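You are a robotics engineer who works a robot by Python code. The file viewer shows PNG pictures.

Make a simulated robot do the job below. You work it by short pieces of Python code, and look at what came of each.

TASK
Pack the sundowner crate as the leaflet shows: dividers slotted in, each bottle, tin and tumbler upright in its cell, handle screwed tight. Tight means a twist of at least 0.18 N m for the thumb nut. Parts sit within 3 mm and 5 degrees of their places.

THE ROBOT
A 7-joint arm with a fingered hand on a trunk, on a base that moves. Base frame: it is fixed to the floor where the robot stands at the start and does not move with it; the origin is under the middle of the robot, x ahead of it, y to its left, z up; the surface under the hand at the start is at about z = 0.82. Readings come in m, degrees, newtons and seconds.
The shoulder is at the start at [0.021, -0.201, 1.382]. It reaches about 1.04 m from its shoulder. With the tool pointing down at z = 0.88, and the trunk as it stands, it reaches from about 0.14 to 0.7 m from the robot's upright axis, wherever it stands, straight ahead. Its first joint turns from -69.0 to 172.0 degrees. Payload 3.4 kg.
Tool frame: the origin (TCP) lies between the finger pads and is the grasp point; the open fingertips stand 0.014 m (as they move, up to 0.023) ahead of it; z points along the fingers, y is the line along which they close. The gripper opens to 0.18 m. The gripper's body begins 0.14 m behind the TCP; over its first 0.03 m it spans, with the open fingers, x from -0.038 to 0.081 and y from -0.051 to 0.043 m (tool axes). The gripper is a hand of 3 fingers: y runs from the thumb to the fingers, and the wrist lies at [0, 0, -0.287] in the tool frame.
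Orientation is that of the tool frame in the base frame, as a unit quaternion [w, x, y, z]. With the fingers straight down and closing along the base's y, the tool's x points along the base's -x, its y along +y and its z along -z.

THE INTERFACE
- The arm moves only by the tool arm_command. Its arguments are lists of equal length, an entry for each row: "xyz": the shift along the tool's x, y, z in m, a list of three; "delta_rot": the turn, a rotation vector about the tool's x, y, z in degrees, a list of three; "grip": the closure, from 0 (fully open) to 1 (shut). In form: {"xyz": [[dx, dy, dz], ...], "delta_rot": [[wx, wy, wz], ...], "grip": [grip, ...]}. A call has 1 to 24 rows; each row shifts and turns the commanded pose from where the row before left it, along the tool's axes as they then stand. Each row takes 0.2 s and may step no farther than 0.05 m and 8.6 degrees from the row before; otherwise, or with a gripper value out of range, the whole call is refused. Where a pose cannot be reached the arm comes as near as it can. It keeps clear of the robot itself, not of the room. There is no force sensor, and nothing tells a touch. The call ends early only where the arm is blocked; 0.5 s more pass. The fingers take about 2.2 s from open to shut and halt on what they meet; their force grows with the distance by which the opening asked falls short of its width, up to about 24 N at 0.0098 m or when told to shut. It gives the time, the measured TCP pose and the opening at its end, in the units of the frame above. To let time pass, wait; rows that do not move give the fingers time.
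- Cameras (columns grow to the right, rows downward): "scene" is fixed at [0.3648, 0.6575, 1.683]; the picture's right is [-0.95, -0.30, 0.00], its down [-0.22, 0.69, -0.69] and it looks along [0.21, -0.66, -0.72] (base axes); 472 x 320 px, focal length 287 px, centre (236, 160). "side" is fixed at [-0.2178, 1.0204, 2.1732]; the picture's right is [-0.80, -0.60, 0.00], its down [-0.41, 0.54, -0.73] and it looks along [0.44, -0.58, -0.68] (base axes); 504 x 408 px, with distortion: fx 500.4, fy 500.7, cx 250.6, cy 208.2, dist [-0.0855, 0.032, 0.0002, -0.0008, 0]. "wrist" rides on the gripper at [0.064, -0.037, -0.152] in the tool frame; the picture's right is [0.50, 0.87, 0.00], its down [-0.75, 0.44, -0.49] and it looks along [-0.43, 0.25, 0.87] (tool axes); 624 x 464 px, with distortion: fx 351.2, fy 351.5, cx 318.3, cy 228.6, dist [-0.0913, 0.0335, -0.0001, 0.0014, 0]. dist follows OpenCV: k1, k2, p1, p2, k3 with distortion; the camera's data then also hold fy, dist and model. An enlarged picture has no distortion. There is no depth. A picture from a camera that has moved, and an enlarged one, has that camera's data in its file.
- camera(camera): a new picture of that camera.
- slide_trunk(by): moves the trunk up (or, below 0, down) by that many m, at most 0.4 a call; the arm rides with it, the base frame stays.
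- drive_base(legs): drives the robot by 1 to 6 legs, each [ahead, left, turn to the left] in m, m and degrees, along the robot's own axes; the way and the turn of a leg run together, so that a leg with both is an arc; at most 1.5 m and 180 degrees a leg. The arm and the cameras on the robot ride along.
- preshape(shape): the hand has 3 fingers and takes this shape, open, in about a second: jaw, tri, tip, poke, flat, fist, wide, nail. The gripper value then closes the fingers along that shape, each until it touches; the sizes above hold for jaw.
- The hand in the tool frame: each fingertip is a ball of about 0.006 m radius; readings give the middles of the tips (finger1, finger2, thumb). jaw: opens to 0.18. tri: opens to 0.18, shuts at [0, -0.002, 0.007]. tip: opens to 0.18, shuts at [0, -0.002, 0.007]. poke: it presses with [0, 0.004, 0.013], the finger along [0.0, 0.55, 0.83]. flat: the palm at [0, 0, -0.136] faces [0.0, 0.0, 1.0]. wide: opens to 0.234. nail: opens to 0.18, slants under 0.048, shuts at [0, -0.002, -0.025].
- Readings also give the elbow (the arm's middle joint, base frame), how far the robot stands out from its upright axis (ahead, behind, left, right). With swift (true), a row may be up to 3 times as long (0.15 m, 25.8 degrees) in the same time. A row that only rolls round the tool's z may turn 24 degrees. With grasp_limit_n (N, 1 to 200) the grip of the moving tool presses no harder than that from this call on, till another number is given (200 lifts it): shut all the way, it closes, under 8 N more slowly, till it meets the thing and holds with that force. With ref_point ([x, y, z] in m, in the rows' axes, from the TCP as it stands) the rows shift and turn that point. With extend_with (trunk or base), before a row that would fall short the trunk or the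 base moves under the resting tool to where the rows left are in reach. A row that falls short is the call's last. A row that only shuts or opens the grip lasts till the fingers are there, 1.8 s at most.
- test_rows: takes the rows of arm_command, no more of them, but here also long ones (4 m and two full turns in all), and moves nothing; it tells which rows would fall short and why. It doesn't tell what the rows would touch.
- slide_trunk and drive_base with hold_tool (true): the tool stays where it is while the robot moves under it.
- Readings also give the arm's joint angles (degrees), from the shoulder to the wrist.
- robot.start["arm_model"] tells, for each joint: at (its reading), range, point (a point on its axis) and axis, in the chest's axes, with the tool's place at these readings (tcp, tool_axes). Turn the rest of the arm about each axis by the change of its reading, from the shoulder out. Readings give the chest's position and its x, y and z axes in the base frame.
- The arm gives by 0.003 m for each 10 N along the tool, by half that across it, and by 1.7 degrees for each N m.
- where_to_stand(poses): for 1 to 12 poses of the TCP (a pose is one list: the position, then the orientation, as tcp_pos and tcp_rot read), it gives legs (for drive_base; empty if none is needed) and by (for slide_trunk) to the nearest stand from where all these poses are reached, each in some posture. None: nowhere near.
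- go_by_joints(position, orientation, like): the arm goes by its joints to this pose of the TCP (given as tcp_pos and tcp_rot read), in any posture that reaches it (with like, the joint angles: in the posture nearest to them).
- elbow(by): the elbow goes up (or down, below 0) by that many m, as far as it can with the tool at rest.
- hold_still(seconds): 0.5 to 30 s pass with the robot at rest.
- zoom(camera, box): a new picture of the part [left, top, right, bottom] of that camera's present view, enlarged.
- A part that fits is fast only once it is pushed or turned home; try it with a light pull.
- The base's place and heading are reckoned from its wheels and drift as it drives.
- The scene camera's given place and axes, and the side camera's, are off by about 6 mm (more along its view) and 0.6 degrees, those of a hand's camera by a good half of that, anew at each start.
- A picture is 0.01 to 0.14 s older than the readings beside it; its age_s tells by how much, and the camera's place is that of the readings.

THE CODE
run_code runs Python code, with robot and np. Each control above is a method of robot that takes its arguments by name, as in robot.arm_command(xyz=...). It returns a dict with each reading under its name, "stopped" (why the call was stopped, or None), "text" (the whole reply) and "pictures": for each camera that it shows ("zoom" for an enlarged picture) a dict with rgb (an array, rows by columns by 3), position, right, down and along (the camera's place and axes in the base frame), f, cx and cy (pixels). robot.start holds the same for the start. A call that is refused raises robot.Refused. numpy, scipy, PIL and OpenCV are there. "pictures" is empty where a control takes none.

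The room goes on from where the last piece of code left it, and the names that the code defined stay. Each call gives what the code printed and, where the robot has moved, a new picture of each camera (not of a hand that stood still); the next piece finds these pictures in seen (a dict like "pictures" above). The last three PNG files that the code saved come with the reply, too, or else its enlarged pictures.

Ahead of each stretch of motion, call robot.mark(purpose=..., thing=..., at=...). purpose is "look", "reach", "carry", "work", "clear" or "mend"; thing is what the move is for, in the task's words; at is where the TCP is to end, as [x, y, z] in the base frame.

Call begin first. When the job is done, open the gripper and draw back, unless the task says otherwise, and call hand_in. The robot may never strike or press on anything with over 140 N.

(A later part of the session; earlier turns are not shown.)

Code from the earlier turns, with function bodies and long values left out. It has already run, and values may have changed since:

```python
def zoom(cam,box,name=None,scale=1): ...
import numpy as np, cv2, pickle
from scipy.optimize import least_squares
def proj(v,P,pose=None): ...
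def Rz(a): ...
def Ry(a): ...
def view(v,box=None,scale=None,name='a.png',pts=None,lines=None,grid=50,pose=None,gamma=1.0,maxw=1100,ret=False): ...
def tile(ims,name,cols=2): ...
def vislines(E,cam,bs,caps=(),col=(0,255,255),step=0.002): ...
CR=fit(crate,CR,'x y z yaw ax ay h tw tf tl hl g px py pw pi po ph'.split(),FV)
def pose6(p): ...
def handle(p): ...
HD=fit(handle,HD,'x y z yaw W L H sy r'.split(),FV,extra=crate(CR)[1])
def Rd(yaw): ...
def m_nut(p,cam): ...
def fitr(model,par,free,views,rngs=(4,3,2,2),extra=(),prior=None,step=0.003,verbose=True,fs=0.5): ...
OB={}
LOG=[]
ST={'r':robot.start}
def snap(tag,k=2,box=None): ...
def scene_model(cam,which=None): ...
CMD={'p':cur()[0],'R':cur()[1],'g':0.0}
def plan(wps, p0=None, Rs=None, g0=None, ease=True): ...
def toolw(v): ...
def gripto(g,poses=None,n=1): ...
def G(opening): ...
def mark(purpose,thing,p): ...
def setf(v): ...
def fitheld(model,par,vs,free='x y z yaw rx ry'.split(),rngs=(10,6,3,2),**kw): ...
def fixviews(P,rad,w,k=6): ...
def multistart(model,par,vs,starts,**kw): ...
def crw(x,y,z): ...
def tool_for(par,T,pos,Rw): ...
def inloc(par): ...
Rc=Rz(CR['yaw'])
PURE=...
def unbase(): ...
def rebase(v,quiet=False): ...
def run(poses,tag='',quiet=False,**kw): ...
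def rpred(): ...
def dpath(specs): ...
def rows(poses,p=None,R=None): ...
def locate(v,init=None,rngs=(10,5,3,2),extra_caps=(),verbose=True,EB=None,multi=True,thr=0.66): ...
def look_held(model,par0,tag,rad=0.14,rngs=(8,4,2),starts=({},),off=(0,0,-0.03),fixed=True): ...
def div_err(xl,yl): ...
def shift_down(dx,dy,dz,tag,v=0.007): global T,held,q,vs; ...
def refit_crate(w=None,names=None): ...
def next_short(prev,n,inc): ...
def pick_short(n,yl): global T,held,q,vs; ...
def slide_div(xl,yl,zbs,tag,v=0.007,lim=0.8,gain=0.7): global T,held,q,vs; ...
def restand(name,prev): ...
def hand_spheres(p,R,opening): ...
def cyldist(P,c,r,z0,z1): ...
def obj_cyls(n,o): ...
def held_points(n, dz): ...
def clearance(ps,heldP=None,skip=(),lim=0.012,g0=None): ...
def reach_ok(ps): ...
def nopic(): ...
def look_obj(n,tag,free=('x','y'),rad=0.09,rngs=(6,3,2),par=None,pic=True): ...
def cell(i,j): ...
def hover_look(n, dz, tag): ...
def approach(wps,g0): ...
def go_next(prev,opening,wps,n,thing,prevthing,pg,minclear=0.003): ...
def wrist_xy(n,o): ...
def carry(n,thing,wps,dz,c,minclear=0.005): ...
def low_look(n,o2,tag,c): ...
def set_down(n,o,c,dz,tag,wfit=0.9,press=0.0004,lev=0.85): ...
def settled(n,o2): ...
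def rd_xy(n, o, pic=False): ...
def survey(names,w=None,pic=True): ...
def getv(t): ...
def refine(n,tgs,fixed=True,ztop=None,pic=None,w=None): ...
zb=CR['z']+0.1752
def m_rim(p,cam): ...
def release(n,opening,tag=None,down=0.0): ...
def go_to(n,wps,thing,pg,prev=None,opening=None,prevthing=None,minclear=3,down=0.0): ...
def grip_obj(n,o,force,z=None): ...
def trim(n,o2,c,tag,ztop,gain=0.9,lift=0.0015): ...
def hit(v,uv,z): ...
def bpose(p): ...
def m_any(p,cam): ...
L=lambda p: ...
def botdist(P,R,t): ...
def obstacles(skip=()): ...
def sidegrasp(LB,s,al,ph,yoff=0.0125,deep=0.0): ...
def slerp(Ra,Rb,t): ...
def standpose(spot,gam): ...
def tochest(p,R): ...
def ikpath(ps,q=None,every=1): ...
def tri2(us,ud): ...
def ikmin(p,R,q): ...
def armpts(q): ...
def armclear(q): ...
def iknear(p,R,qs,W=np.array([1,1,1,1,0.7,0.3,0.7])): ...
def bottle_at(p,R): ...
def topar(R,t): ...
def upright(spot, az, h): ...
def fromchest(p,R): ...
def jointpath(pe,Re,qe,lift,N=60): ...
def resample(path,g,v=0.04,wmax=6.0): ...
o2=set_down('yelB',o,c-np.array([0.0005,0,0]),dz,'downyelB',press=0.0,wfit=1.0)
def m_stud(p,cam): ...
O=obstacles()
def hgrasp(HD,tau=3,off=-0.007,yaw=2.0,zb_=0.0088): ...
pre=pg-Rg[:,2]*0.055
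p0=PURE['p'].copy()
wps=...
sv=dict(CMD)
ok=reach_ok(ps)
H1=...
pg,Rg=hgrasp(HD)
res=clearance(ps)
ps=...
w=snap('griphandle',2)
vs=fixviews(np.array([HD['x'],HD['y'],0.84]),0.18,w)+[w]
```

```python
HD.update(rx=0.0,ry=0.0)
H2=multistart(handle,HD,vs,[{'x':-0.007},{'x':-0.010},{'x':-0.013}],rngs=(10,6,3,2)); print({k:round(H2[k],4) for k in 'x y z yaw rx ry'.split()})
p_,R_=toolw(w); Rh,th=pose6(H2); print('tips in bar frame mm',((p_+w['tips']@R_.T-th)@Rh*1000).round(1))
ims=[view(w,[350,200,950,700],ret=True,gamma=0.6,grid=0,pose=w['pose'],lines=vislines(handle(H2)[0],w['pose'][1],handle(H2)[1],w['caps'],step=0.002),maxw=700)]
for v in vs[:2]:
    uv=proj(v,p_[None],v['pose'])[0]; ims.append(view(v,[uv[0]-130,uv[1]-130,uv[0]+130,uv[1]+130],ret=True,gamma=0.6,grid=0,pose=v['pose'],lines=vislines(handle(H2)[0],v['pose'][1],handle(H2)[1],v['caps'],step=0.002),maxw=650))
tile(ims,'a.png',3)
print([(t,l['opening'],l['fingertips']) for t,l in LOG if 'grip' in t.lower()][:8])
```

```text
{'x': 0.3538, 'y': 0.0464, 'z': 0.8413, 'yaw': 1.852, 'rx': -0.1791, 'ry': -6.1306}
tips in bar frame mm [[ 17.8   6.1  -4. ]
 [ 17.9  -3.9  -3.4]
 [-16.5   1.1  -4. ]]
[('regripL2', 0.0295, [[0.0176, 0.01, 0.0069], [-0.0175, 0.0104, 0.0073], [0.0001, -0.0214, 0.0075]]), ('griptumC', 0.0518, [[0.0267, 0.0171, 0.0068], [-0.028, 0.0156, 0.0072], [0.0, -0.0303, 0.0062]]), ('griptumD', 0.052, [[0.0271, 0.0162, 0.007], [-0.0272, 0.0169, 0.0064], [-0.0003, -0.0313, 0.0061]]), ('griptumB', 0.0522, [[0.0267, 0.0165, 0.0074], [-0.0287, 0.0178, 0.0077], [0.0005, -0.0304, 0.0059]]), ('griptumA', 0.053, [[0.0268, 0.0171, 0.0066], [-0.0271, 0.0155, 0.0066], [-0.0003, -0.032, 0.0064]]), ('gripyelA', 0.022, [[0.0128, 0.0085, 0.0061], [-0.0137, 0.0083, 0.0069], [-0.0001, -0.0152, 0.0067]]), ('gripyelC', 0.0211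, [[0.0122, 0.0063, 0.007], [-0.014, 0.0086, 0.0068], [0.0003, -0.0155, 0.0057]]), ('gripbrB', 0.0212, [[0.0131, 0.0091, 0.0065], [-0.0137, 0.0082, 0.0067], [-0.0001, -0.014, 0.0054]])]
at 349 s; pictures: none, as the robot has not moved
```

```python
HT=(H2,toolw(w)); Rh,th=pose6(H2)
pe,Re=tool_for(H2,HT[1],th+[0,0,0.05],Rz(1.2)); p0=CMD['p'].copy()
ps=plan([dict(p=p0+[0,0,0.012],v=0.007,b=0.003),dict(p=pe,R=Re,v=0.014,w=2.5)])
HPh=np.array([[x,y,z] for x in(-0.014,0.014) for z in(0,-0.014) for y in np.linspace(-0.168,0.168,29)])
def barpts(H,T): R,t=pose6(H); return (HPh@R.T+t-T[0])@T[1]
ST['heldopen']=0.03; res=clearance(ps,barpts(*HT))
mark('carry','handle',crw(0,0,0.215)); r=run(ps,'lifthandle')
H3,T3,vs=look_held(handle,HT,'lifthandle',rad=0.18,off=(0,0,0)); w=vs[-1]
Rh,th=pose6(H3); print('tips in bar frame mm',((T3[0]+w['tips']@T3[1].T-th)@Rh*1000).round(1))
ims=[view(w,[250,100,1000,900],ret=True,gamma=0.6,grid=0,pose=w['pose'],lines=vislines(handle(H3)[0],w['pose'][1],handle(H3)[1],w['caps'],step=0.002),maxw=700)]
for v in vs[:2]: ims.append(view(v,ret=True,gamma=0.6,grid=0,pose=v['pose'],lines=vislines(handle(H3)[0],v['pose'][1],handle(H3)[1],v['caps'],step=0.002),maxw=700))
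tile(ims,'c.png',3)
```

```text
rows 6 clearance mm (row): {'hand-crate': (8.5, 0), 'hand-table': (2.8, 0), 'part-table': (0.4, 0)}
t 351.7 tcp(world) [0.3622 0.0492 0.8904] yaw/tilt (-88.35, [-3.08, -0.02]) open 0.0317 stopped None
  q [60.5, 30.2, -95.9, 124.6, 59.8, -86.9, 114.4] tips [[0.0064, 0.0108, 0.0035], [-0.0061, 0.0109, 0.0027], [0.0003, -0.0243, 0.0073]] chest z 1.3813
  rows 6 read-commanded mm [ 0.95 -1.64 -1.04] deg [-0.17 -0.03  0.15]
  wrist fit score 0.70 of 543
  n/med px: [(356, 0.28), (430, 0.23), (353, 0.61)]
   {'x': (0.3539, 0.0), 'y': (0.0467, 0.0001), 'z': (0.8893, 0.0001), 'yaw': (1.8628, 0.0074), 'rx': (0.2824, 0.0144), 'ry': (-0.1377, 0.0994)}
  slip in hand: {'x': -0.71, 'y': 0.35, 'z': -0.4, 'yaw': 0.57, 'rx': 0.28, 'ry': 0.23}
  tool (vision) [0.3617 0.0486 0.8897] (-88.27, [-3.02, 0.24]) minus commanded: mm [ 0.4  -2.16 -1.72] deg [ 0.09 -0.09  0.21]
tips in bar frame mm [[ 18.5   8.1  -3.7]
 [ 18.6  -4.4  -2.9]
 [-16.8   2.1  -5.6]]
at 352 s; pictures: scene, wrist, side, c.png
```

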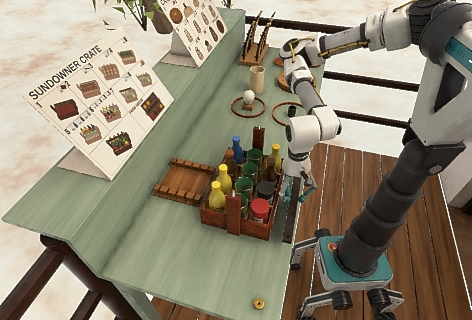

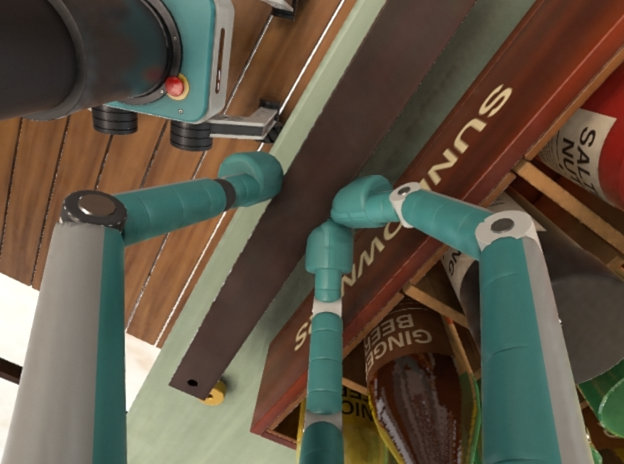

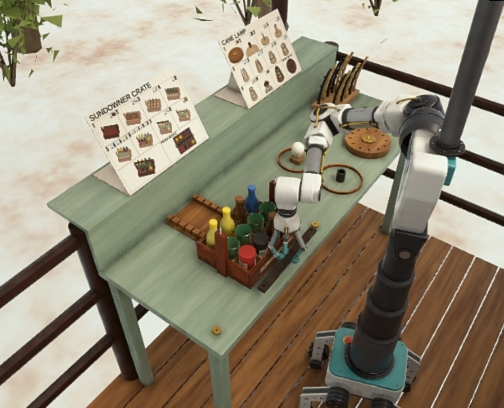

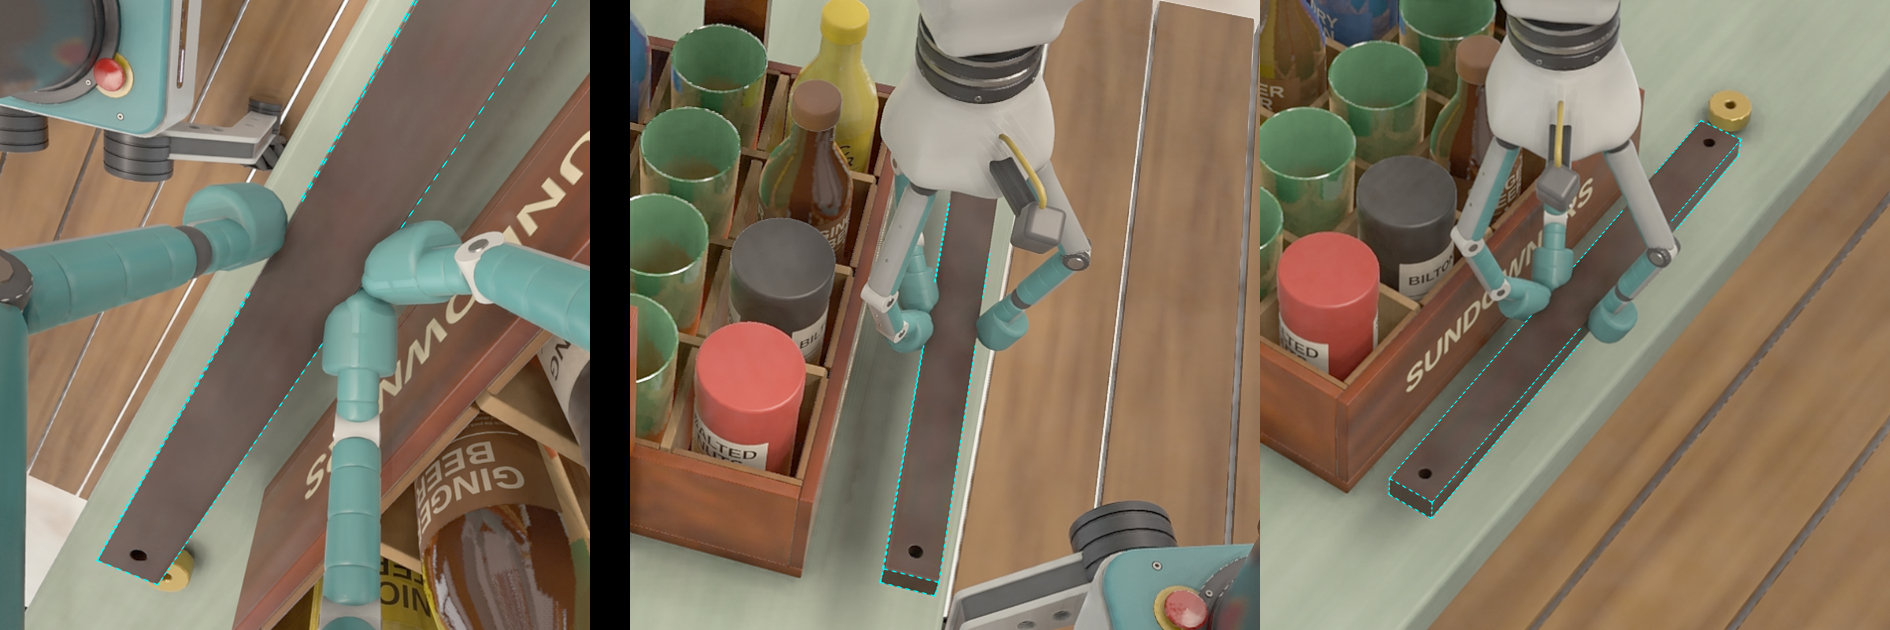

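```python
HT=(H3,T3); ZS=0.2253
def holes(H):
    R,t=pose6(H); return [(Rc.T@(t+R@[0,s*H['sy'],-H['H']]-crw(0,s*0.15395,ZS))*1000) for s in(1,-1)]
pe,Re=tool_for(H3,T3,crw(0,0,ZS+0.0141+0.004),Rz(CR['yaw'])); 
off=np.array([-0.0003,0.0015,0.001])   # the arm's usual sag at this stand
unbase(); pe=pe+off; p0=CMD['p'].copy()
wps=[dict(p=[p0[0],p0[1]+0.002,1.06],v=0.035,b=0.04),dict(p=[0.43,pe[1],pe[2]+0.022],R=Re,v=0.035,b=0.03),dict(p=pe+[0,0,0.018],v=0.028,b=0.01),dict(p=pe,v=0.007)]
ps=plan(wps); res=clearance(ps,barpts(*HT)); ok=reach_ok(ps)
if ok and all(v[0]>2.5 for v in res.values()):
    mark('carry','handle',pe-[0,0,0.031]); r=run(ps,'hoverhandle')
    H4,T4,vs=look_held(handle,HT,'hoverhandle',rad=0.19,off=(0,0,0)); w=vs[-1]; print('hole minus stud top (L, R)',[h.round(2) for h in holes(H4)])
    ims=[view(w,[250,100,1000,900],ret=True,gamma=0.6,grid=0,pose=w['pose'],lines=vislines(handle(H4)[0],w['pose'][1],handle(H4)[1],w['caps'],step=0.002),maxw=700)]
    for v in vs[:2]: ims.append(view(v,ret=True,gamma=0.6,grid=0,pose=v['pose'],lines=vislines(handle(H4)[0],v['pose'][1],handle(H4)[1],v['caps'],step=0.002),maxw=700))
    tile(ims,'c.png',3)
```

```text
rows 14 clearance mm (row): {}
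t 354.8 tcp(world) [0.529  0.0504 1.0699] yaw/tilt (-89.57, [-2.84, -0.07]) open 0.0317 stopped None
  q [77.3, 32.4, -78.3, 111.0, 84.3, -98.1, 96.6] tips [[0.0064, 0.0108, 0.0035], [-0.0068, 0.011, 0.0032], [0.0, -0.0238, 0.0071]] chest z 1.3809
  rows 14 read-commanded mm [-0.52  0.95 -0.71] deg [-0.09 -0.31  0.02]
  wrist fit score 0.73 of 799
  n/med px: [(381, 0.22), (478, 0.26), (364, 0.5)]
   {'x': (0.5214, 0.0), 'y': (0.0476, 0.0001), 'z': (1.0693, 0.0), 'yaw': (0.5438, 0.0075), 'rx': (0.3261, 0.0124), 'ry': (-1.1855, 0.0969)}
  slip in hand: {'x': 0.04, 'y': 0.31, 'z': 0.08, 'yaw': -0.06, 'rx': 0.23, 'ry': -1.07}
  tool (vision) [0.5291 0.0491 1.0696] (-89.53, [-3.03, 0.11]) minus commanded: mm [-0.33 -0.3  -0.94] deg [ 0.09 -0.12  0.05]
hole minus stud top (L, R) [array([-0.23,  1.57,  5.03]), array([-0.31,  1.68,  3.28])]
at 355 s; pictures: scene, wrist, side, c.png
```

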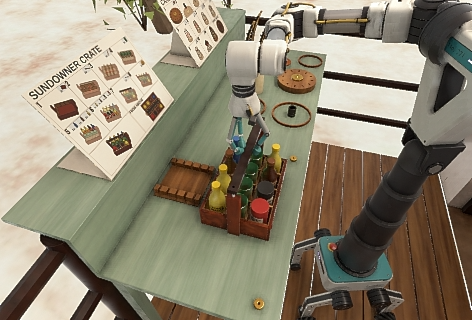

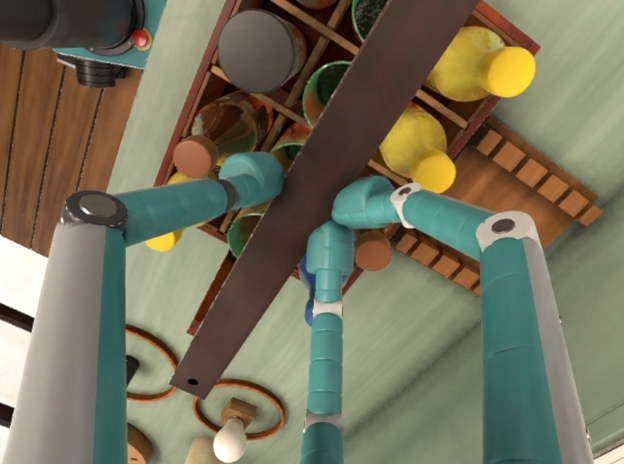

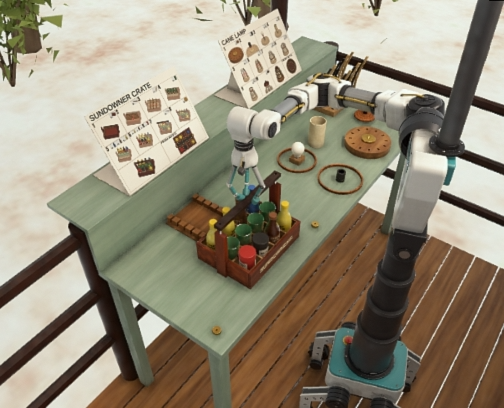

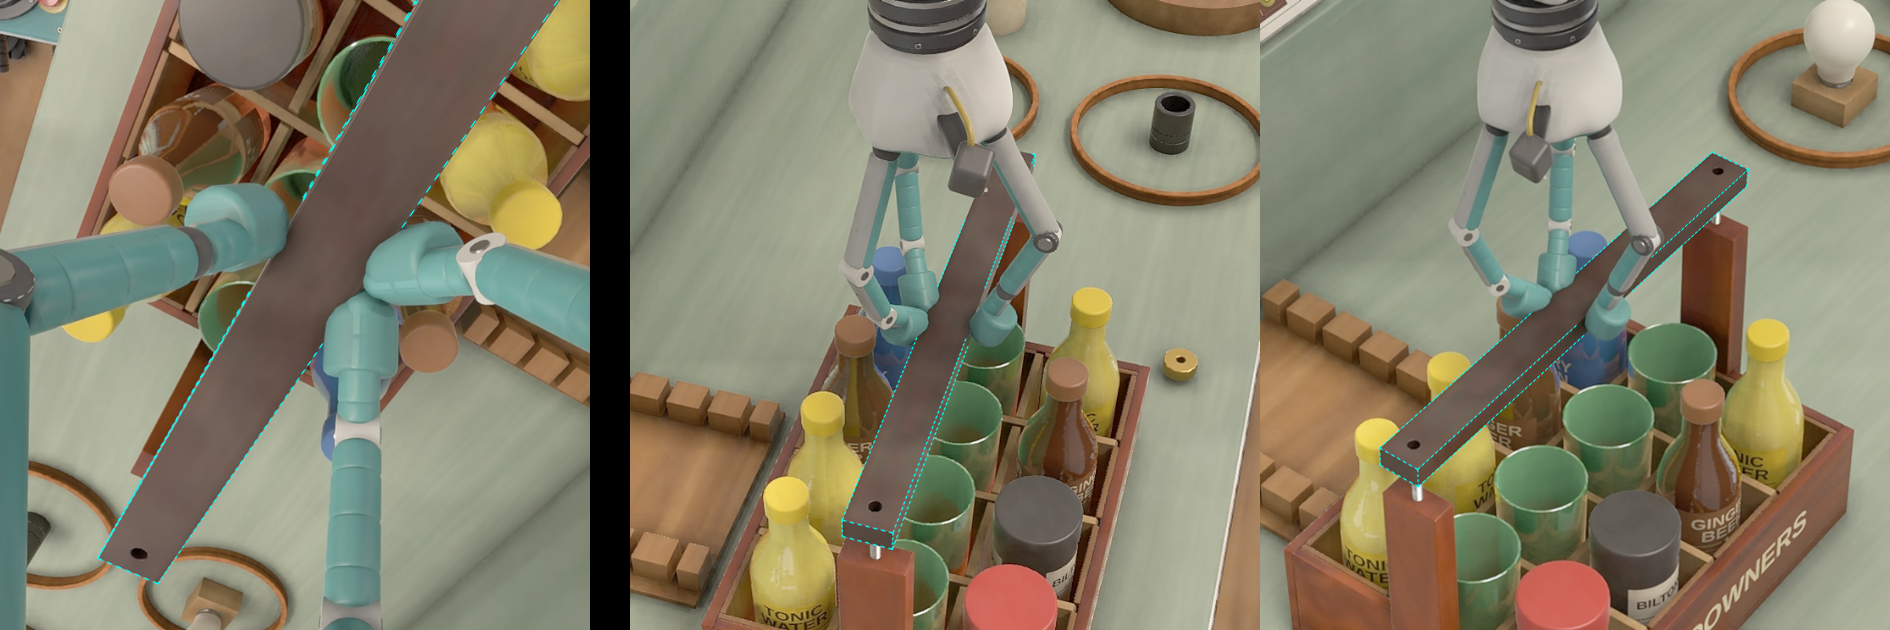

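```python
def hole_check(H,vs,pic=True):
    R,t=pose6(H); ims=[]
    for s in(1,-1):
        P0=t+R@[0,s*H['sy'],0]
        for v in vs:
            uv=proj(v,P0[None],v['pose'])[0]; Hh,Ww=v['rgb'].shape[:2]; d=np.linalg.norm(v['pose'][1]-P0); h=int(0.008*v['f']/d*1.1)
            if not(h<uv[0]<Ww-h and h<uv[1]<Hh-h): continue
            # rectified patch on the top face
            g=np.linspace(-0.007,0.007,71); X,Y=np.meshgrid(g,g); Pp=P0+X.reshape(-1,1)*R[:,0]+Y.reshape(-1,1)*R[:,1]
            U=proj(v,Pp,v['pose'])-0.5; im=cv2.remap(v['rgb'].astype(np.float32).mean(2),U[:,0].reshape(71,71).astype(np.float32),U[:,1].reshape(71,71).astype(np.float32),cv2.INTER_CUBIC)
            rr=np.hypot(X,Y); bg=np.median(im[(rr>0.0055)&(rr<0.007)]); lo=np.percentile(im[rr<0.003],60); m=np.clip((bg-im)/max(bg-lo,1)*2-0.5,0,1)*(rr<0.0055)
            if bg-lo<8 or im[(rr>0.0055)&(rr<0.007)].std()>8: continue
            print('  hole',s,v['cam'],'offset mm',np.round([(m*X).sum()/m.sum()*1000,(m*Y).sum()/m.sum()*1000],2),'r',round(np.sqrt(m.sum()*0.04/np.pi),2))
            ims.append(cv2.resize(np.dstack([np.clip(im*2.5,0,255).astype(np.uint8)]*3),(284,284)))
    if pic and ims: tile(ims,'d.png',6)
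hole_check(H4,vs)
```

```text
hole 1 scene offset mm [ 0.01 -0.2 ] r 3.68
  hole 1 side offset mm [-0.01 -0.02] r 3.63
  hole -1 side offset mm [ 0.11 -0.27] r 3.63
  hole -1 wrist offset mm [-0.03 -0.19] r 3.64
at 355 s; pictures: d.png
```

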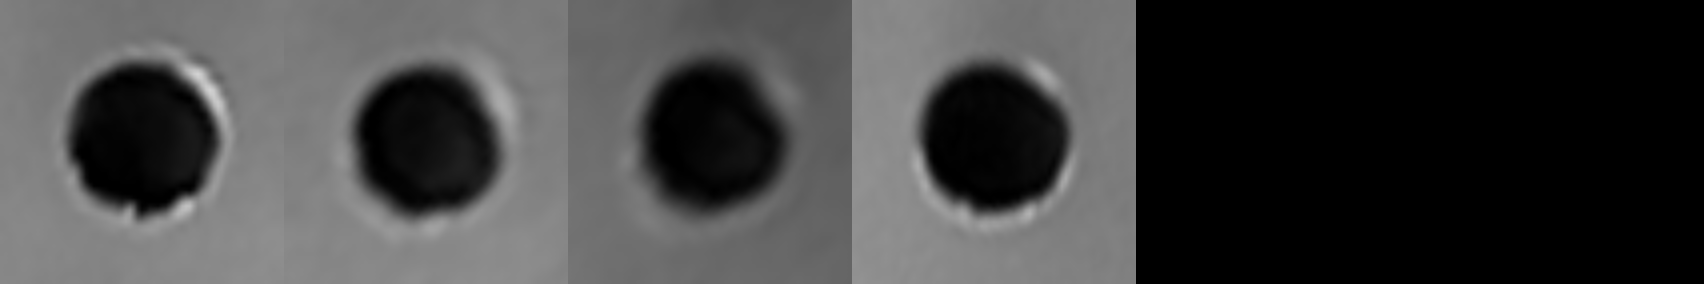

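```python
def bar_look(tag,pic=True):
    global HT,vs,w
    H,T,vs=look_held(handle,HT,tag,rad=0.19,off=(0,0,0),rngs=(6,4,2)); w=vs[-1]; HT=(H,T); print('hole minus stud top (L, R)',[h.round(2) for h in holes(H)])
    if pic:
        ims=[]
        for s in(1,-1):
            P0=crw(0,s*0.154,0.222)
            for v in vs:
                uv=proj(v,P0[None],v['pose'])[0]; h=0.035*v['f']/np.linalg.norm(v['pose'][1]-P0)
                if 0<uv[0]<v['rgb'].shape[1] and 0<uv[1]<v['rgb'].shape[0]: ims.append(view(v,[uv[0]-h,uv[1]-h,uv[0]+h,uv[1]+h],ret=True,gamma=0.6,grid=0,pose=v['pose'],lines=vislines(handle(H)[0],v['pose'][1],handle(H)[1],v['caps'],step=0.002),maxw=420))
        tile(ims,'c.png',5)
    return H
HT=(H4,T4); p0=CMD['p'].copy(); Rg=CMD['R'].copy(); g=CMD['g']; d=Rc@np.array([0.00027,-0.0015,0])
ps=[(p0+d*0.7+[0,0,-0.0005],Rg,g),(p0+d+[0,0,-0.0015],Rg,g)]
r=run(ps,'alignhandle',quiet=True); H5=bar_look('alignhandle')
```

```text
wrist fit score 0.69 of 788
  n/med px: [(381, 0.34), (478, 0.29), (373, 0.25)]
   {'x': (0.5224, 0.0), 'y': (0.0453, 0.0001), 'z': (1.0672, 0.0), 'yaw': (0.4559, 0.0067), 'rx': (0.2478, 0.0128), 'ry': (-0.4776, 0.0791)}
  slip in hand: {'x': 0.35, 'y': -0.85, 'z': -0.43, 'yaw': -0.08, 'rx': 0.05, 'ry': 0.73}
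  tool (vision) [0.5299 0.0476 1.0679] (-89.55, [-3.01, -0.02]) minus commanded: mm [ 0.12 -0.31 -1.15] deg [-0.04 -0.14  0.04]
hole minus stud top (L, R) [array([ 0.89, -0.81,  2.68]), array([ 0.34, -0.7 ,  1.35])]
at 355 s; pictures: scene, wrist, side, c.png
```

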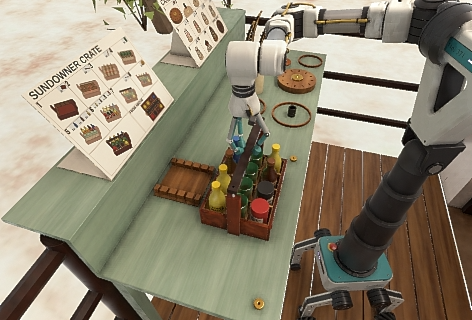

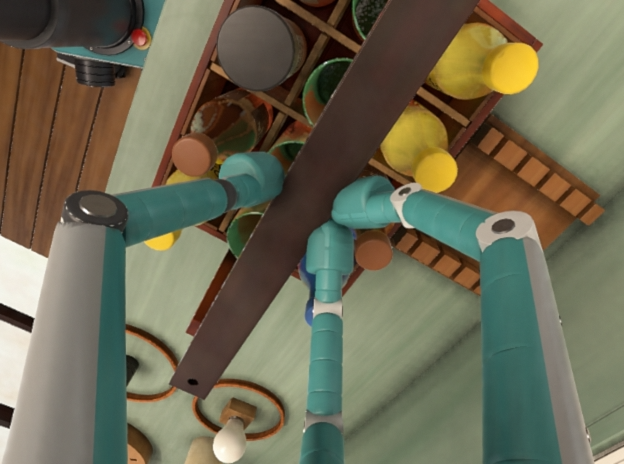

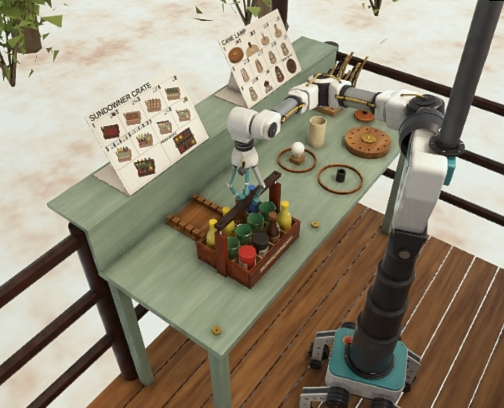

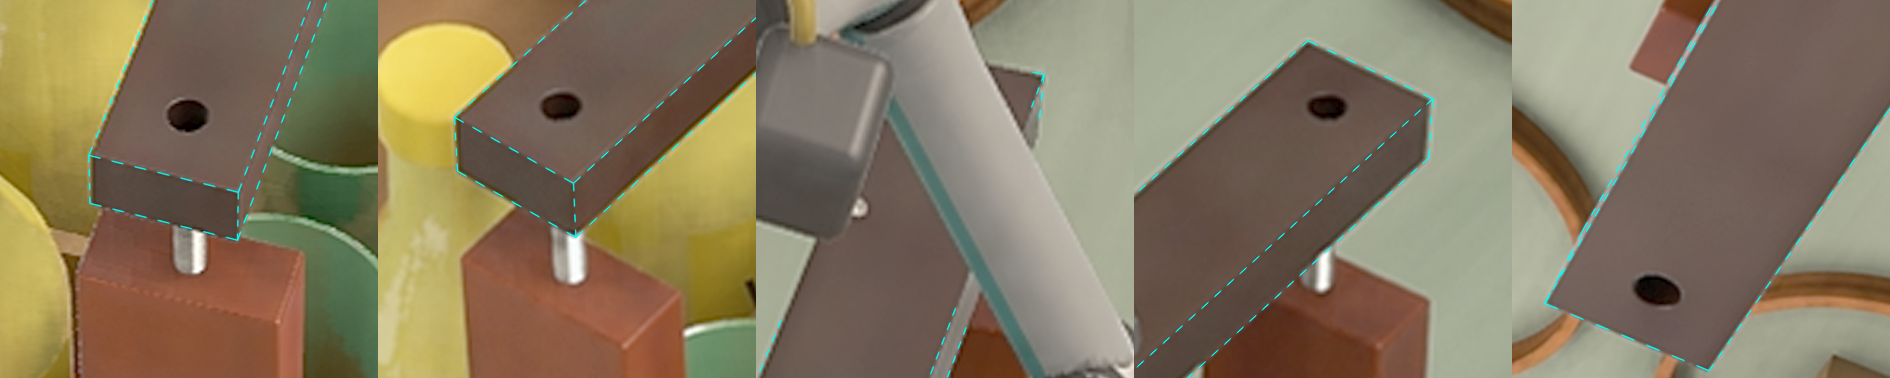

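```python
hole_check(H5,vs,pic=False)
def blob(v,H,s):
    R,t=pose6(H); P0=t+R@[0,s*H['sy'],0]; uv=proj(v,P0[None],v['pose'])[0]; Hh,Ww=v['rgb'].shape[:2]
    if not(20<uv[0]<Ww-20 and 20<uv[1]<Hh-20): return None
    g=np.linspace(-0.007,0.007,71); X,Y=np.meshgrid(g,g); Pp=P0+X.reshape(-1,1)*R[:,0]+Y.reshape(-1,1)*R[:,1]
    U=proj(v,Pp,v['pose'])-0.5; im=cv2.remap(v['rgb'].astype(np.float32).mean(2),U[:,0].reshape(71,71).astype(np.float32),U[:,1].reshape(71,71).astype(np.float32),cv2.INTER_CUBIC)
    rr=np.hypot(X,Y); ring=im[(rr>0.0055)&(rr<0.007)]; bg=np.median(ring); lo=np.percentile(im[rr<0.003],60)
    if bg-lo<8 or ring.std()>8: return None
    m=np.clip((bg-im)/(bg-lo)*2-0.5,0,1)*(rr<0.0055); return proj(v,(P0+(m*X).sum()/m.sum()*R[:,0]+(m*Y).sum()/m.sum()*R[:,1])[None],v['pose'])[0]
def holefit(H,vs):
    obs=[(v,s,blob(v,H,s)) for v in vs for s in(1,-1)]; obs=[x for x in obs if x[2] is not None]; ks=['x','y','z','yaw','rx']; sc=np.array([.001,.001,.001,.3,.3])
    def f(x):
        Hh={**H,**{k:H[k]+a for k,a in zip(ks,x*sc)}}; R,t=pose6(Hh); r=[]
        for v,s,uv in obs:
            P=t+R@[0,s*H['sy'],0]; r+=list((proj(v,P[None],v['pose'])[0]-uv)*np.linalg.norm(v['pose'][1]-P)/v['f']*1e4)
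        return np.r_[r,x*0.5]
    s_=least_squares(f,np.zeros(5)); Hh={**H,**{k:H[k]+a for k,a in zip(ks,s_.x*sc)}}; print('  by holes',[h.round(2) for h in holes(Hh)],'res 0.1mm',s_.fun[:-5].round(1)); return Hh
Hh=holefit(H5,vs)
for sub,nm in((vs[:2],'fixed'),(vs[2:],'wrist')):
    q=fitheld(handle,H5,sub,rngs=(3,2),verbose=False); print(nm,[h.round(2) for h in holes(q)],round(q['ry'],2))
nopic()
```

```text
hole 1 scene offset mm [-0.32 -0.13] r 3.7
  hole 1 side offset mm [ 0.12 -0.13] r 3.69
  hole -1 side offset mm [0.1  0.08] r 3.65
  hole -1 wrist offset mm [-0.02 -0.28] r 3.66
  by holes [array([ 0.39, -0.27,  3.55]), array([ 0.2 , -0.17,  1.84])] res 0.1mm [-0.3 -0.2  0.3  0.1 -0.3 -0.7 -0.2 -0.6]
fixed [array([ 0.53, -0.23,  3.42]), array([ 0.23, -0.12,  1.68])] -0.8
wrist [array([ 0.91, -2.17,  2.96]), array([ 0.41, -2.05,  0.52])] -0.47
at 355 s; pictures: none, as the robot has not moved
```

```python
HT=(Hh,HT[1])
def bar_look(tag,pic=True):
    global HT,vs,w
    H,T,vs=look_held(handle,HT,tag,rad=0.19,off=(0,0,0),rngs=(8,5,3,2)); w=vs[-1]
    H=fitheld(handle,H,vs[:2],rngs=(3,2),verbose=False); HT=(H,T); print('hole minus stud top (L, R)',[h.round(2) for h in holes(H)],'roll',round(H['ry'],2))
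    if pic:
        ims=[]
        for s in(1,-1):
            P0=crw(0,s*0.154,0.218)
            for v in vs:
                uv=proj(v,P0[None],v['pose'])[0]; h=0.035*v['f']/np.linalg.norm(v['pose'][1]-P0)
                if 0<uv[0]<v['rgb'].shape[1] and 0<uv[1]<v['rgb'].shape[0]: ims.append(view(v,[uv[0]-h,uv[1]-h,uv[0]+h,uv[1]+h],ret=True,gamma=0.6,grid=0,pose=v['pose'],lines=vislines(handle(H)[0],v['pose'][1],handle(H)[1],v['caps'],step=0.002),maxw=420))
        tile(ims,'c.png',5)
    return H
p0=CMD['p'].copy(); Rg=CMD['R'].copy(); g=CMD['g']; d=Rc@np.array([-0.0003,0.0001,0])
ps=[(p0+d+[0,0,-z*0.001],Rg,g) for z in(1,2.3,3.6,5,6.5,8,9)]
mark('carry','handle',p0-[0,0,0.029]); r=run(ps,'onstuds',quiet=True); print(r['fingertips']); H6=bar_look('onstuds')
```

```text
[[0.0064, 0.0108, 0.0035], [-0.0068, 0.011, 0.0032], [-0.0006, -0.0245, 0.0073]]
  wrist fit score 0.68 of 777
  n/med px: [(376, 0.22), (468, 0.24), (370, 0.55)]
   {'x': (0.5223, 0.0), 'y': (0.0463, 0.0001), 'z': (1.0588, 0.0001), 'yaw': (0.6008, 0.0076), 'rx': (0.3021, 0.0122), 'ry': (-1.1153, 0.0968)}
  slip in hand: {'x': 0.0, 'y': 0.03, 'z': -0.26, 'yaw': 0.1, 'rx': -0.05, 'ry': -0.64}
  tool (vision) [0.5301 0.048  1.0591] (-89.57, [-3.01, 0.02]) minus commanded: mm [ 0.61  0.02 -0.92] deg [ 0.   -0.14  0.02]
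hole minus stud top (L, R) [array([ 0.52,  0.15, -5.6 ]), array([ 0.61,  0.25, -7.02])] roll -0.76
at 357 s; pictures: scene, wrist, side, c.png
```

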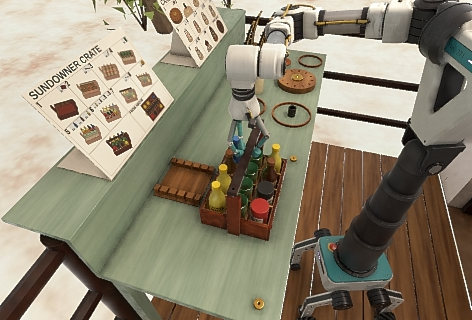

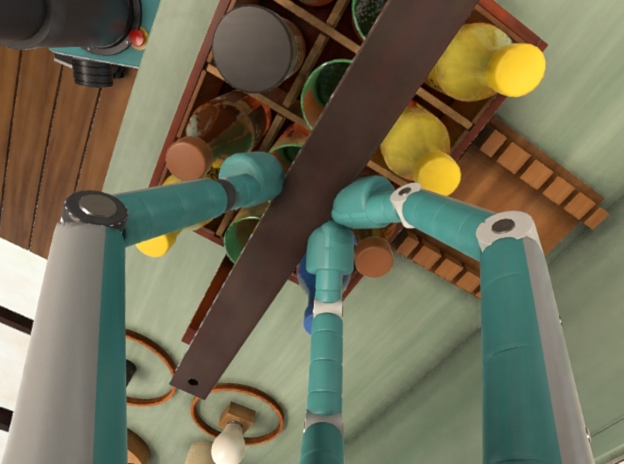

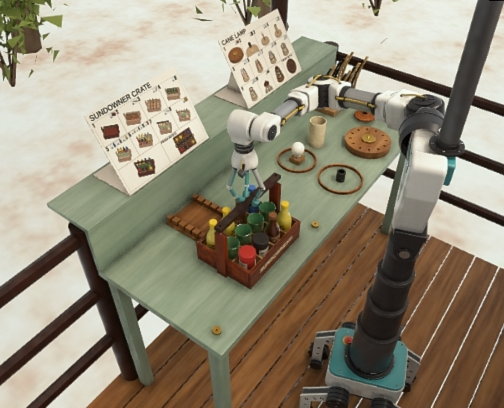

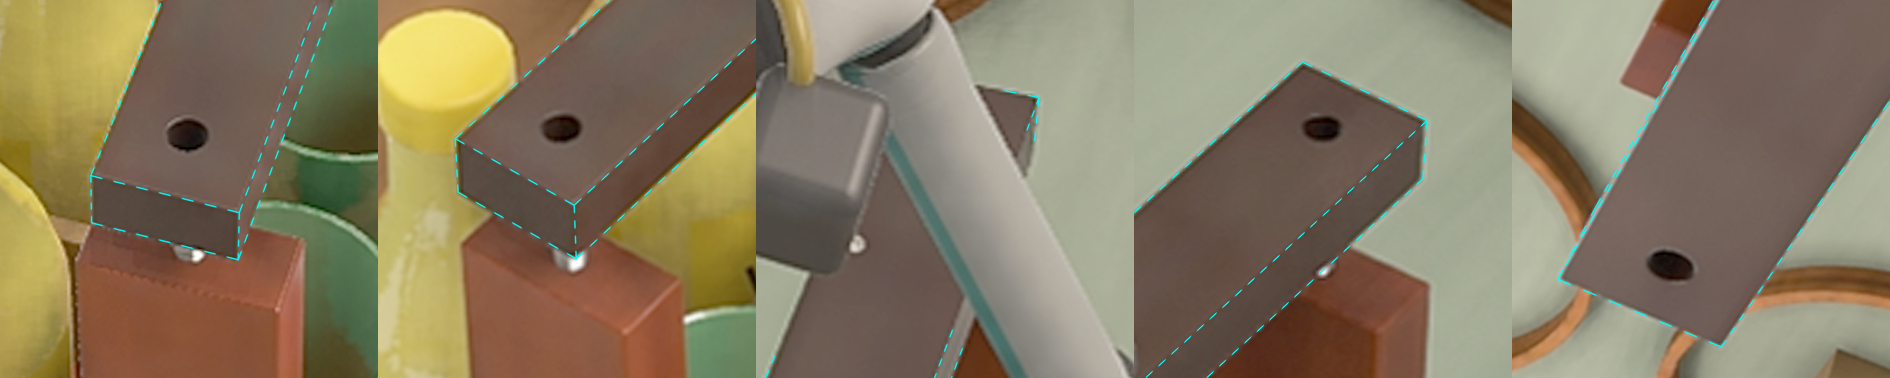

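```python
p0=CMD['p'].copy(); Rg=CMD['R'].copy(); g=CMD['g']; d=Rc@np.array([-0.0005,-0.0002,0])
ps=[(p0+d+[0,0,-z*0.001],Rg,g) for z in(2,6,10,14,17.5,20,21.3)]
r=run(ps,'barhome',quiet=True); print(r['fingertips']); H7=bar_look('barhome')
```

```text
[[0.0064, 0.0108, 0.0035], [-0.0059, 0.0112, 0.0029], [0.0003, -0.0241, 0.007]]
  wrist fit score 0.64 of 746
  n/med px: [(387, 0.41), (462, 0.26), (373, 0.24)]
   {'x': (0.5226, 0.0), 'y': (0.0448, 0.0001), 'z': (1.0392, 0.0), 'yaw': (0.5511, 0.0069), 'rx': (-0.0536, 0.0134), 'ry': (0.4871, 0.0778)}
  slip in hand: {'x': 0.75, 'y': -0.02, 'z': 0.27, 'yaw': -0.03, 'rx': -0.44, 'ry': 1.27}
  tool (vision) [0.5297 0.0467 1.0392] (-89.56, [-3.0, 0.14]) minus commanded: mm [ 0.72 -1.13  0.41] deg [ 0.12 -0.15  0.02]
hole minus stud top (L, R) [array([  0.23,  -0.89, -25.53]), array([  0.33,  -0.79, -25.36])] roll 0.45
at 359 s; pictures: scene, wrist, side, c.png
```

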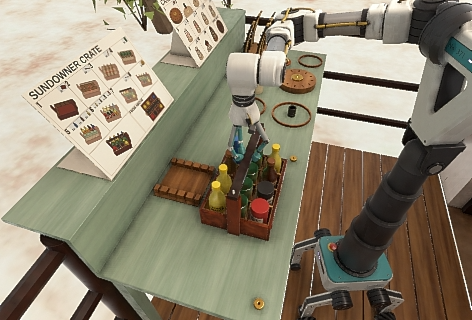

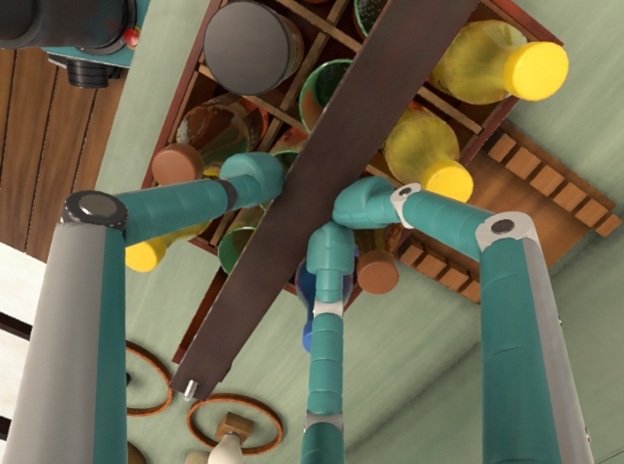

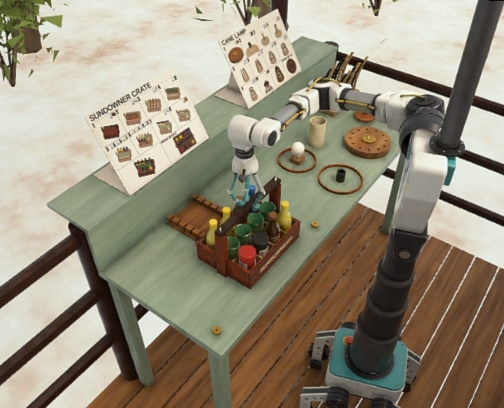

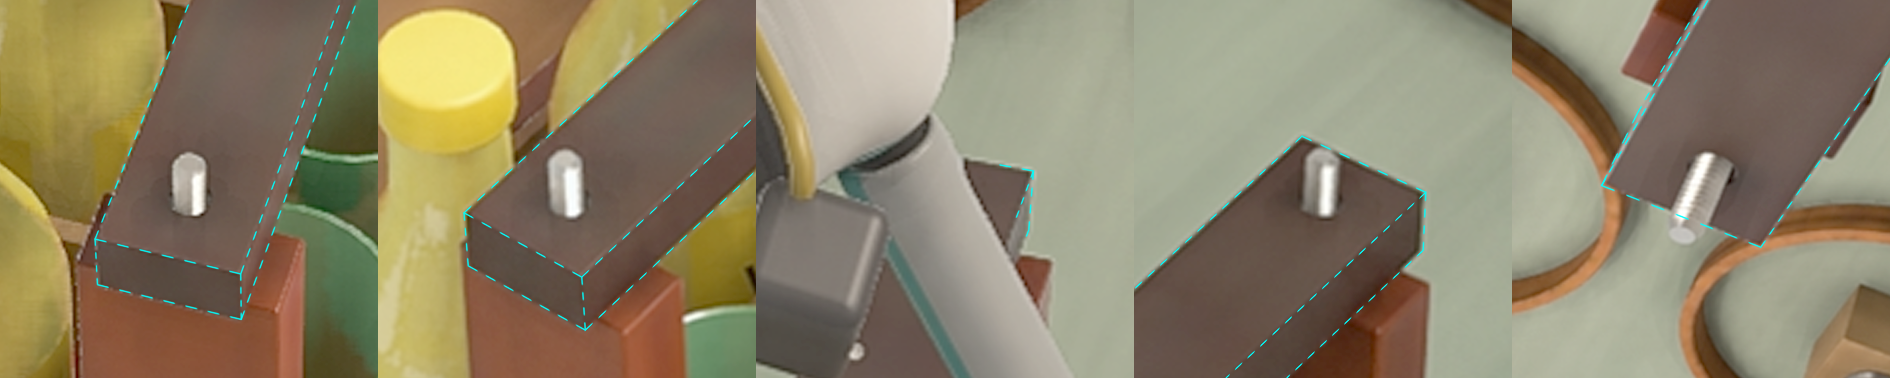

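```python
mark('clear','handle',CMD['p']+[0,0,0.03]); r=run(gripto(G(0.062)),'relhandle'); H8=bar_look('relhandle'); Hh=holefit(H8,vs[:2]) if False else None
print(inloc(H8)[1]*1000,H8['yaw']-CR['yaw'],H8['rx'],H8['ry'],CR['ph']); print(OB['nutR'],OB['nutL'])
```

```text
t 360.2 tcp(world) [0.5299 0.0476 1.0385] yaw/tilt (-89.57, [-2.84, -0.07]) open 0.0625 stopped None
  q [74.5, 32.8, -79.9, 110.7, 81.0, -95.9, 95.7] tips [[0.0318, 0.0186, 0.0068], [-0.0317, 0.0191, 0.006], [-0.0003, -0.0379, 0.0064]] chest z 1.3807
  rows 1 read-commanded mm [ 0.97 -0.25 -0.31] deg [-0.09 -0.31  0.02]
  wrist fit score 0.67 of 720
  n/med px: [(456, 0.36), (491, 0.2), (420, 0.26)]
   {'x': (0.5216, 0.0), 'y': (0.0448, 0.0001), 'z': (1.0391, 0.0), 'yaw': (0.6017, 0.0067), 'rx': (-0.0282, 0.0132), 'ry': (0.4343, 0.0687)}
  slip in hand: {'x': 0.19, 'y': -0.02, 'z': 1.57, 'yaw': 0.0, 'rx': 0.04, 'ry': -0.08}
  tool (vision) [0.5287 0.0461 1.037 ] (-89.53, [-3.06, 0.12]) minus commanded: mm [-0.22 -1.68 -1.8 ] deg [ 0.11 -0.1   0.05]
hole minus stud top (L, R) [array([ -0.89,  -0.96, -25.58]), array([ -0.5 ,  -0.86, -25.49])] roll 0.38
[ -0.6025  -0.9076 213.8684] 0.07090946125088948 -0.015184867998158852 0.3757432925168358 0.1985186799009641
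{'r': 0.013839334210801597, 'H': 0.01535371600319612, 'rh': 0.0032157989485299414, 'x': 0.3882556350967912, 'y': -0.1867478609777593, 'z': 0.839664709819541, 'name': 'nutR'} {'r': 0.013759044353761548, 'H': 0.014463386331183974, 'rh': 0.0034194886321222808, 'x': 0.38754022242855707, 'y': 0.3936577552282863, 'z': 0.8388390309380749, 'name': 'nutL'}
at 360 s; pictures: scene, wrist, side, c.png
```

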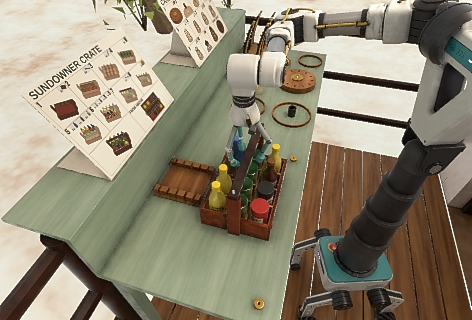

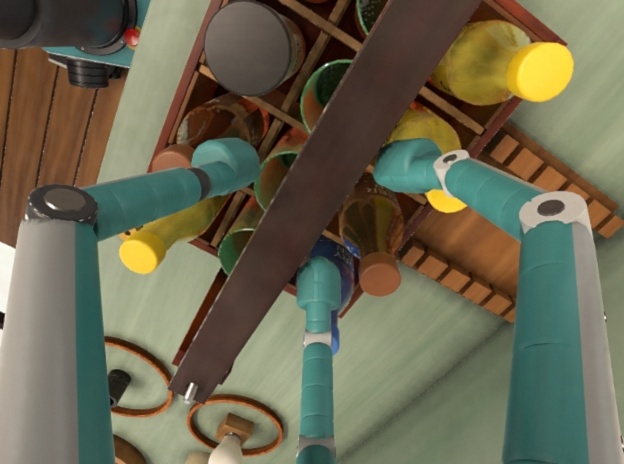

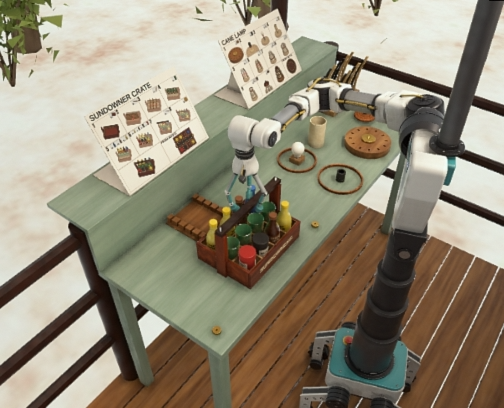

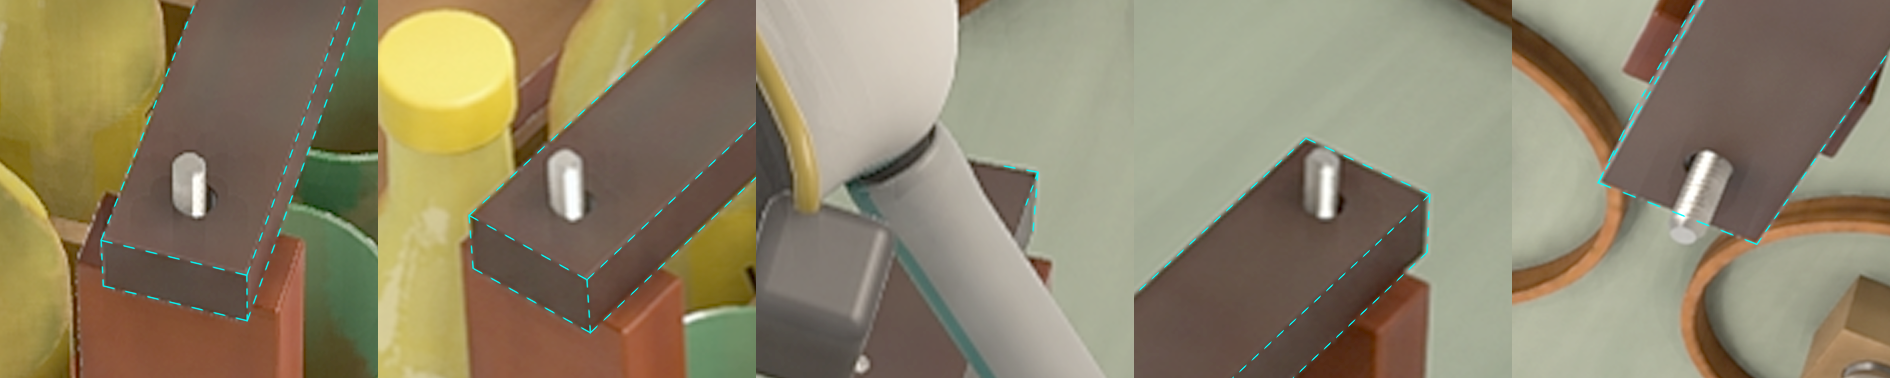

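```python
HD.update({k:H8[k] for k in('x','y','z','yaw')}); HD.update(rx=0.0,ry=0.0,held=False); CR['ph']=0.1995
unbase(); p0=CMD['p'].copy(); n='nutR'; pn=np.array([OB[n]['x'],OB[n]['y'],0.8258+0.0072+0.007])
ps1=plan([dict(p=p0+[-0.004,-0.004,0.045],R=Rd(-85),g=G(0.055),v=0.02)]); ps1=ps1[:1]+[ps1[1],ps1[-1]] if len(ps1)>3 else ps1
wps=[dict(p=[0.505,-0.08,1.10],R=Rd(0),w=22,b=0.04,g=G(0.046)),dict(p=[0.465,-0.185,1.05],R=Rd(70),w=22,b=0.04),dict(p=[0.40,-0.195,0.915],R=Rd(160),w=22,v=0.036,b=0.015),dict(p=pn+[0,0,0.025],v=0.02)]
ps2=plan(wps,p0=ps1[-1][0],Rs=ps1[-1][1],g0=ps1[-1][2]); ps=ps1+ps2
res=clearance(ps); ok=reach_ok(ps); print(np.round(np.array(rows(ps)['delta_rot']),2)[[0,1,2,3,4,5,-4]])
if ok and all(v[0]>6 or v[1]<=1 for v in res.values()):
    mark('reach','thumb nut',pn)
    try: r=run(ps,'prenutR')
    except robot.Refused as e: print('refused',e)
```

```text
rows 18 clearance mm (row): {'hand-handle': (4.1, 1)}
[[ -0.52  -0.03  -0.76]
 [ -1.05  -0.06  -1.53]
 [ -1.57  -0.09  -2.29]
 [ -0.     0.   -10.83]
 [  0.     0.   -21.67]
 [ -0.     0.   -21.67]
 [  0.     0.   -18.46]]
refused row 4 steps farther than a row can; nothing moved
at 360 s; pictures: scene, wrist, side
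```

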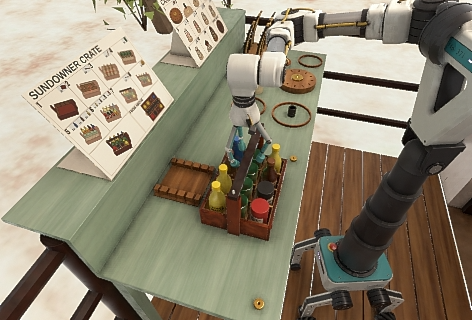

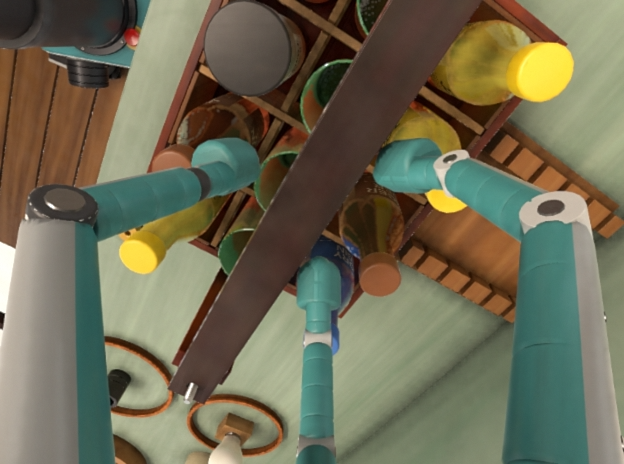

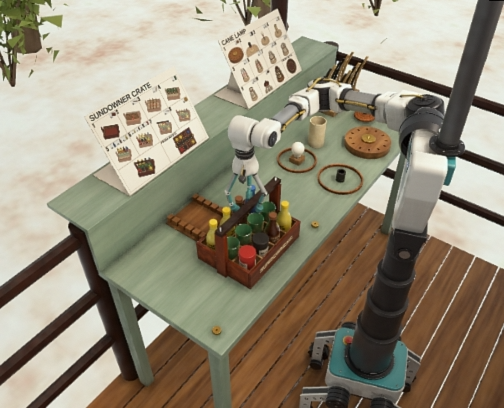

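```python
unbase(); p0=CMD['p'].copy()
wps=[dict(p=p0+[-0.004,-0.004,0.04],R=Rd(-84),g=G(0.058),v=0.02,b=0.01),dict(p=[0.505,-0.08,1.10],R=Rd(-40),w=8.4,b=0.04,g=G(0.046)),dict(p=[0.465,-0.185,1.05],R=Rd(0),w=8.4,b=0.04),dict(p=[0.40,-0.195,0.915],R=Rd(50),w=8.4,v=0.036,b=0.015),dict(p=pn+[0,0,0.025],R=Rd(60),w=8.4,v=0.02)]
ps=plan(wps); res=clearance(ps); ok=reach_ok(ps)
def nut_look(n,tag,o,free=('x','y','z'),use_fixed=True,loc=True,rad=0.035,rngs=(8,4,2)):
    global w,vs
    w=snap(tag,2); w['pose']=rpred(); setf(w); pr=toolw(w)[0]
    if loc:
        locate(w,init=rpred(),thr=0.6)
        if np.linalg.norm(toolw(w)[0]-pr)>0.0045: print('  wrist fit rejected',(toolw(w)[0]-pr)*1000); w['pose']=rpred(); setf(w)
    c0=np.array([o['x'],o['y'],o['z']-0.005]); uv=proj(w,c0[None],w['pose'])[0]/2; 
    z=zoom('wrist',[uv[0]-78,uv[1]-58,uv[0]+78,uv[1]+58]); z=dict(z,cam='wrist',pose=w['pose'],caps=w['fcaps'],fcaps=w['fcaps'],rs=1.5)
    vs=[z]+(fixviews(c0,rad,w) if use_fixed else []); B=scene_model(None)[1]
    o=fitr(m_nut,o,list(free),[(v,v['pose'],v['caps']) for v in vs],rngs=rngs,extra=B,step=0.001,prior={'x':0.02,'y':0.02,'z':0.01,'rx':3,'ry':3})
    ims=[]
    for v in vs:
        uv=proj(v,np.array([[o['x'],o['y'],o['z']-0.006]]),v['pose'])[0]; h=0.03*v['f']/np.linalg.norm(v['pose'][1]-c0)
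        ims.append(view(v,[uv[0]-h,uv[1]-h,uv[0]+h,uv[1]+h],ret=True,gamma=0.8,grid=0,pose=v['pose'],lines=vislines(m_nut(o,v['pose'][1]),v['pose'][1],B,v['caps'],step=0.0005),maxw=620))
    tile(ims,'c.png',3); rebase(w); print('  nut minus tool mm',((np.array([o['x'],o['y'],o['z']])-CMD['p'])*1000).round(2)); return o
if ok and all(v[0]>6 or v[1]<=1 for v in res.values()):
    mark('reach','thumb nut',pn); r=run(ps,'prenutR')
    o=nut_look('nutR','prenutR',{**OB['nutR'],'H':0.0135,'z':0.8393},free=('x','y','z','r','H','rh'))
```

```text
rows 22 clearance mm (row): {'hand-handle': (3.9, 0)}
t 366.6 tcp(world) [ 0.3876 -0.1879  0.8653] yaw/tilt (59.72, [0.11, -0.19]) open 0.0466 stopped None
  q [8.8, 57.9, -49.5, 138.6, 41.0, -92.5, -65.5] tips [[0.025, 0.0151, 0.0067], [-0.0262, 0.0148, 0.0072], [-0.0003, -0.0289, 0.0071]] chest z 1.3793
  rows 22 read-commanded mm [-0.67 -1.06  0.43] deg [-0.19 -0.11 -0.28]
  wrist fit score 0.79 of 254
   [(84, 0.34), (14, 0.49), (71, 0.66)] {'x': 0.3883, 'y': -0.1858, 'z': 0.8406, 'r': 0.0137, 'H': 0.0148, 'rh': 0.0033}
  tool (vision) [ 0.3895 -0.187   0.8647] (59.83, [0.03, -1.18]) minus commanded: mm [ 1.27 -0.23 -0.22] deg [-1.18 -0.03 -0.17]
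  nut minus tool mm [ -1.27   1.24 -24.07]
at 367 s; pictures: scene, wrist, side, c.png
```

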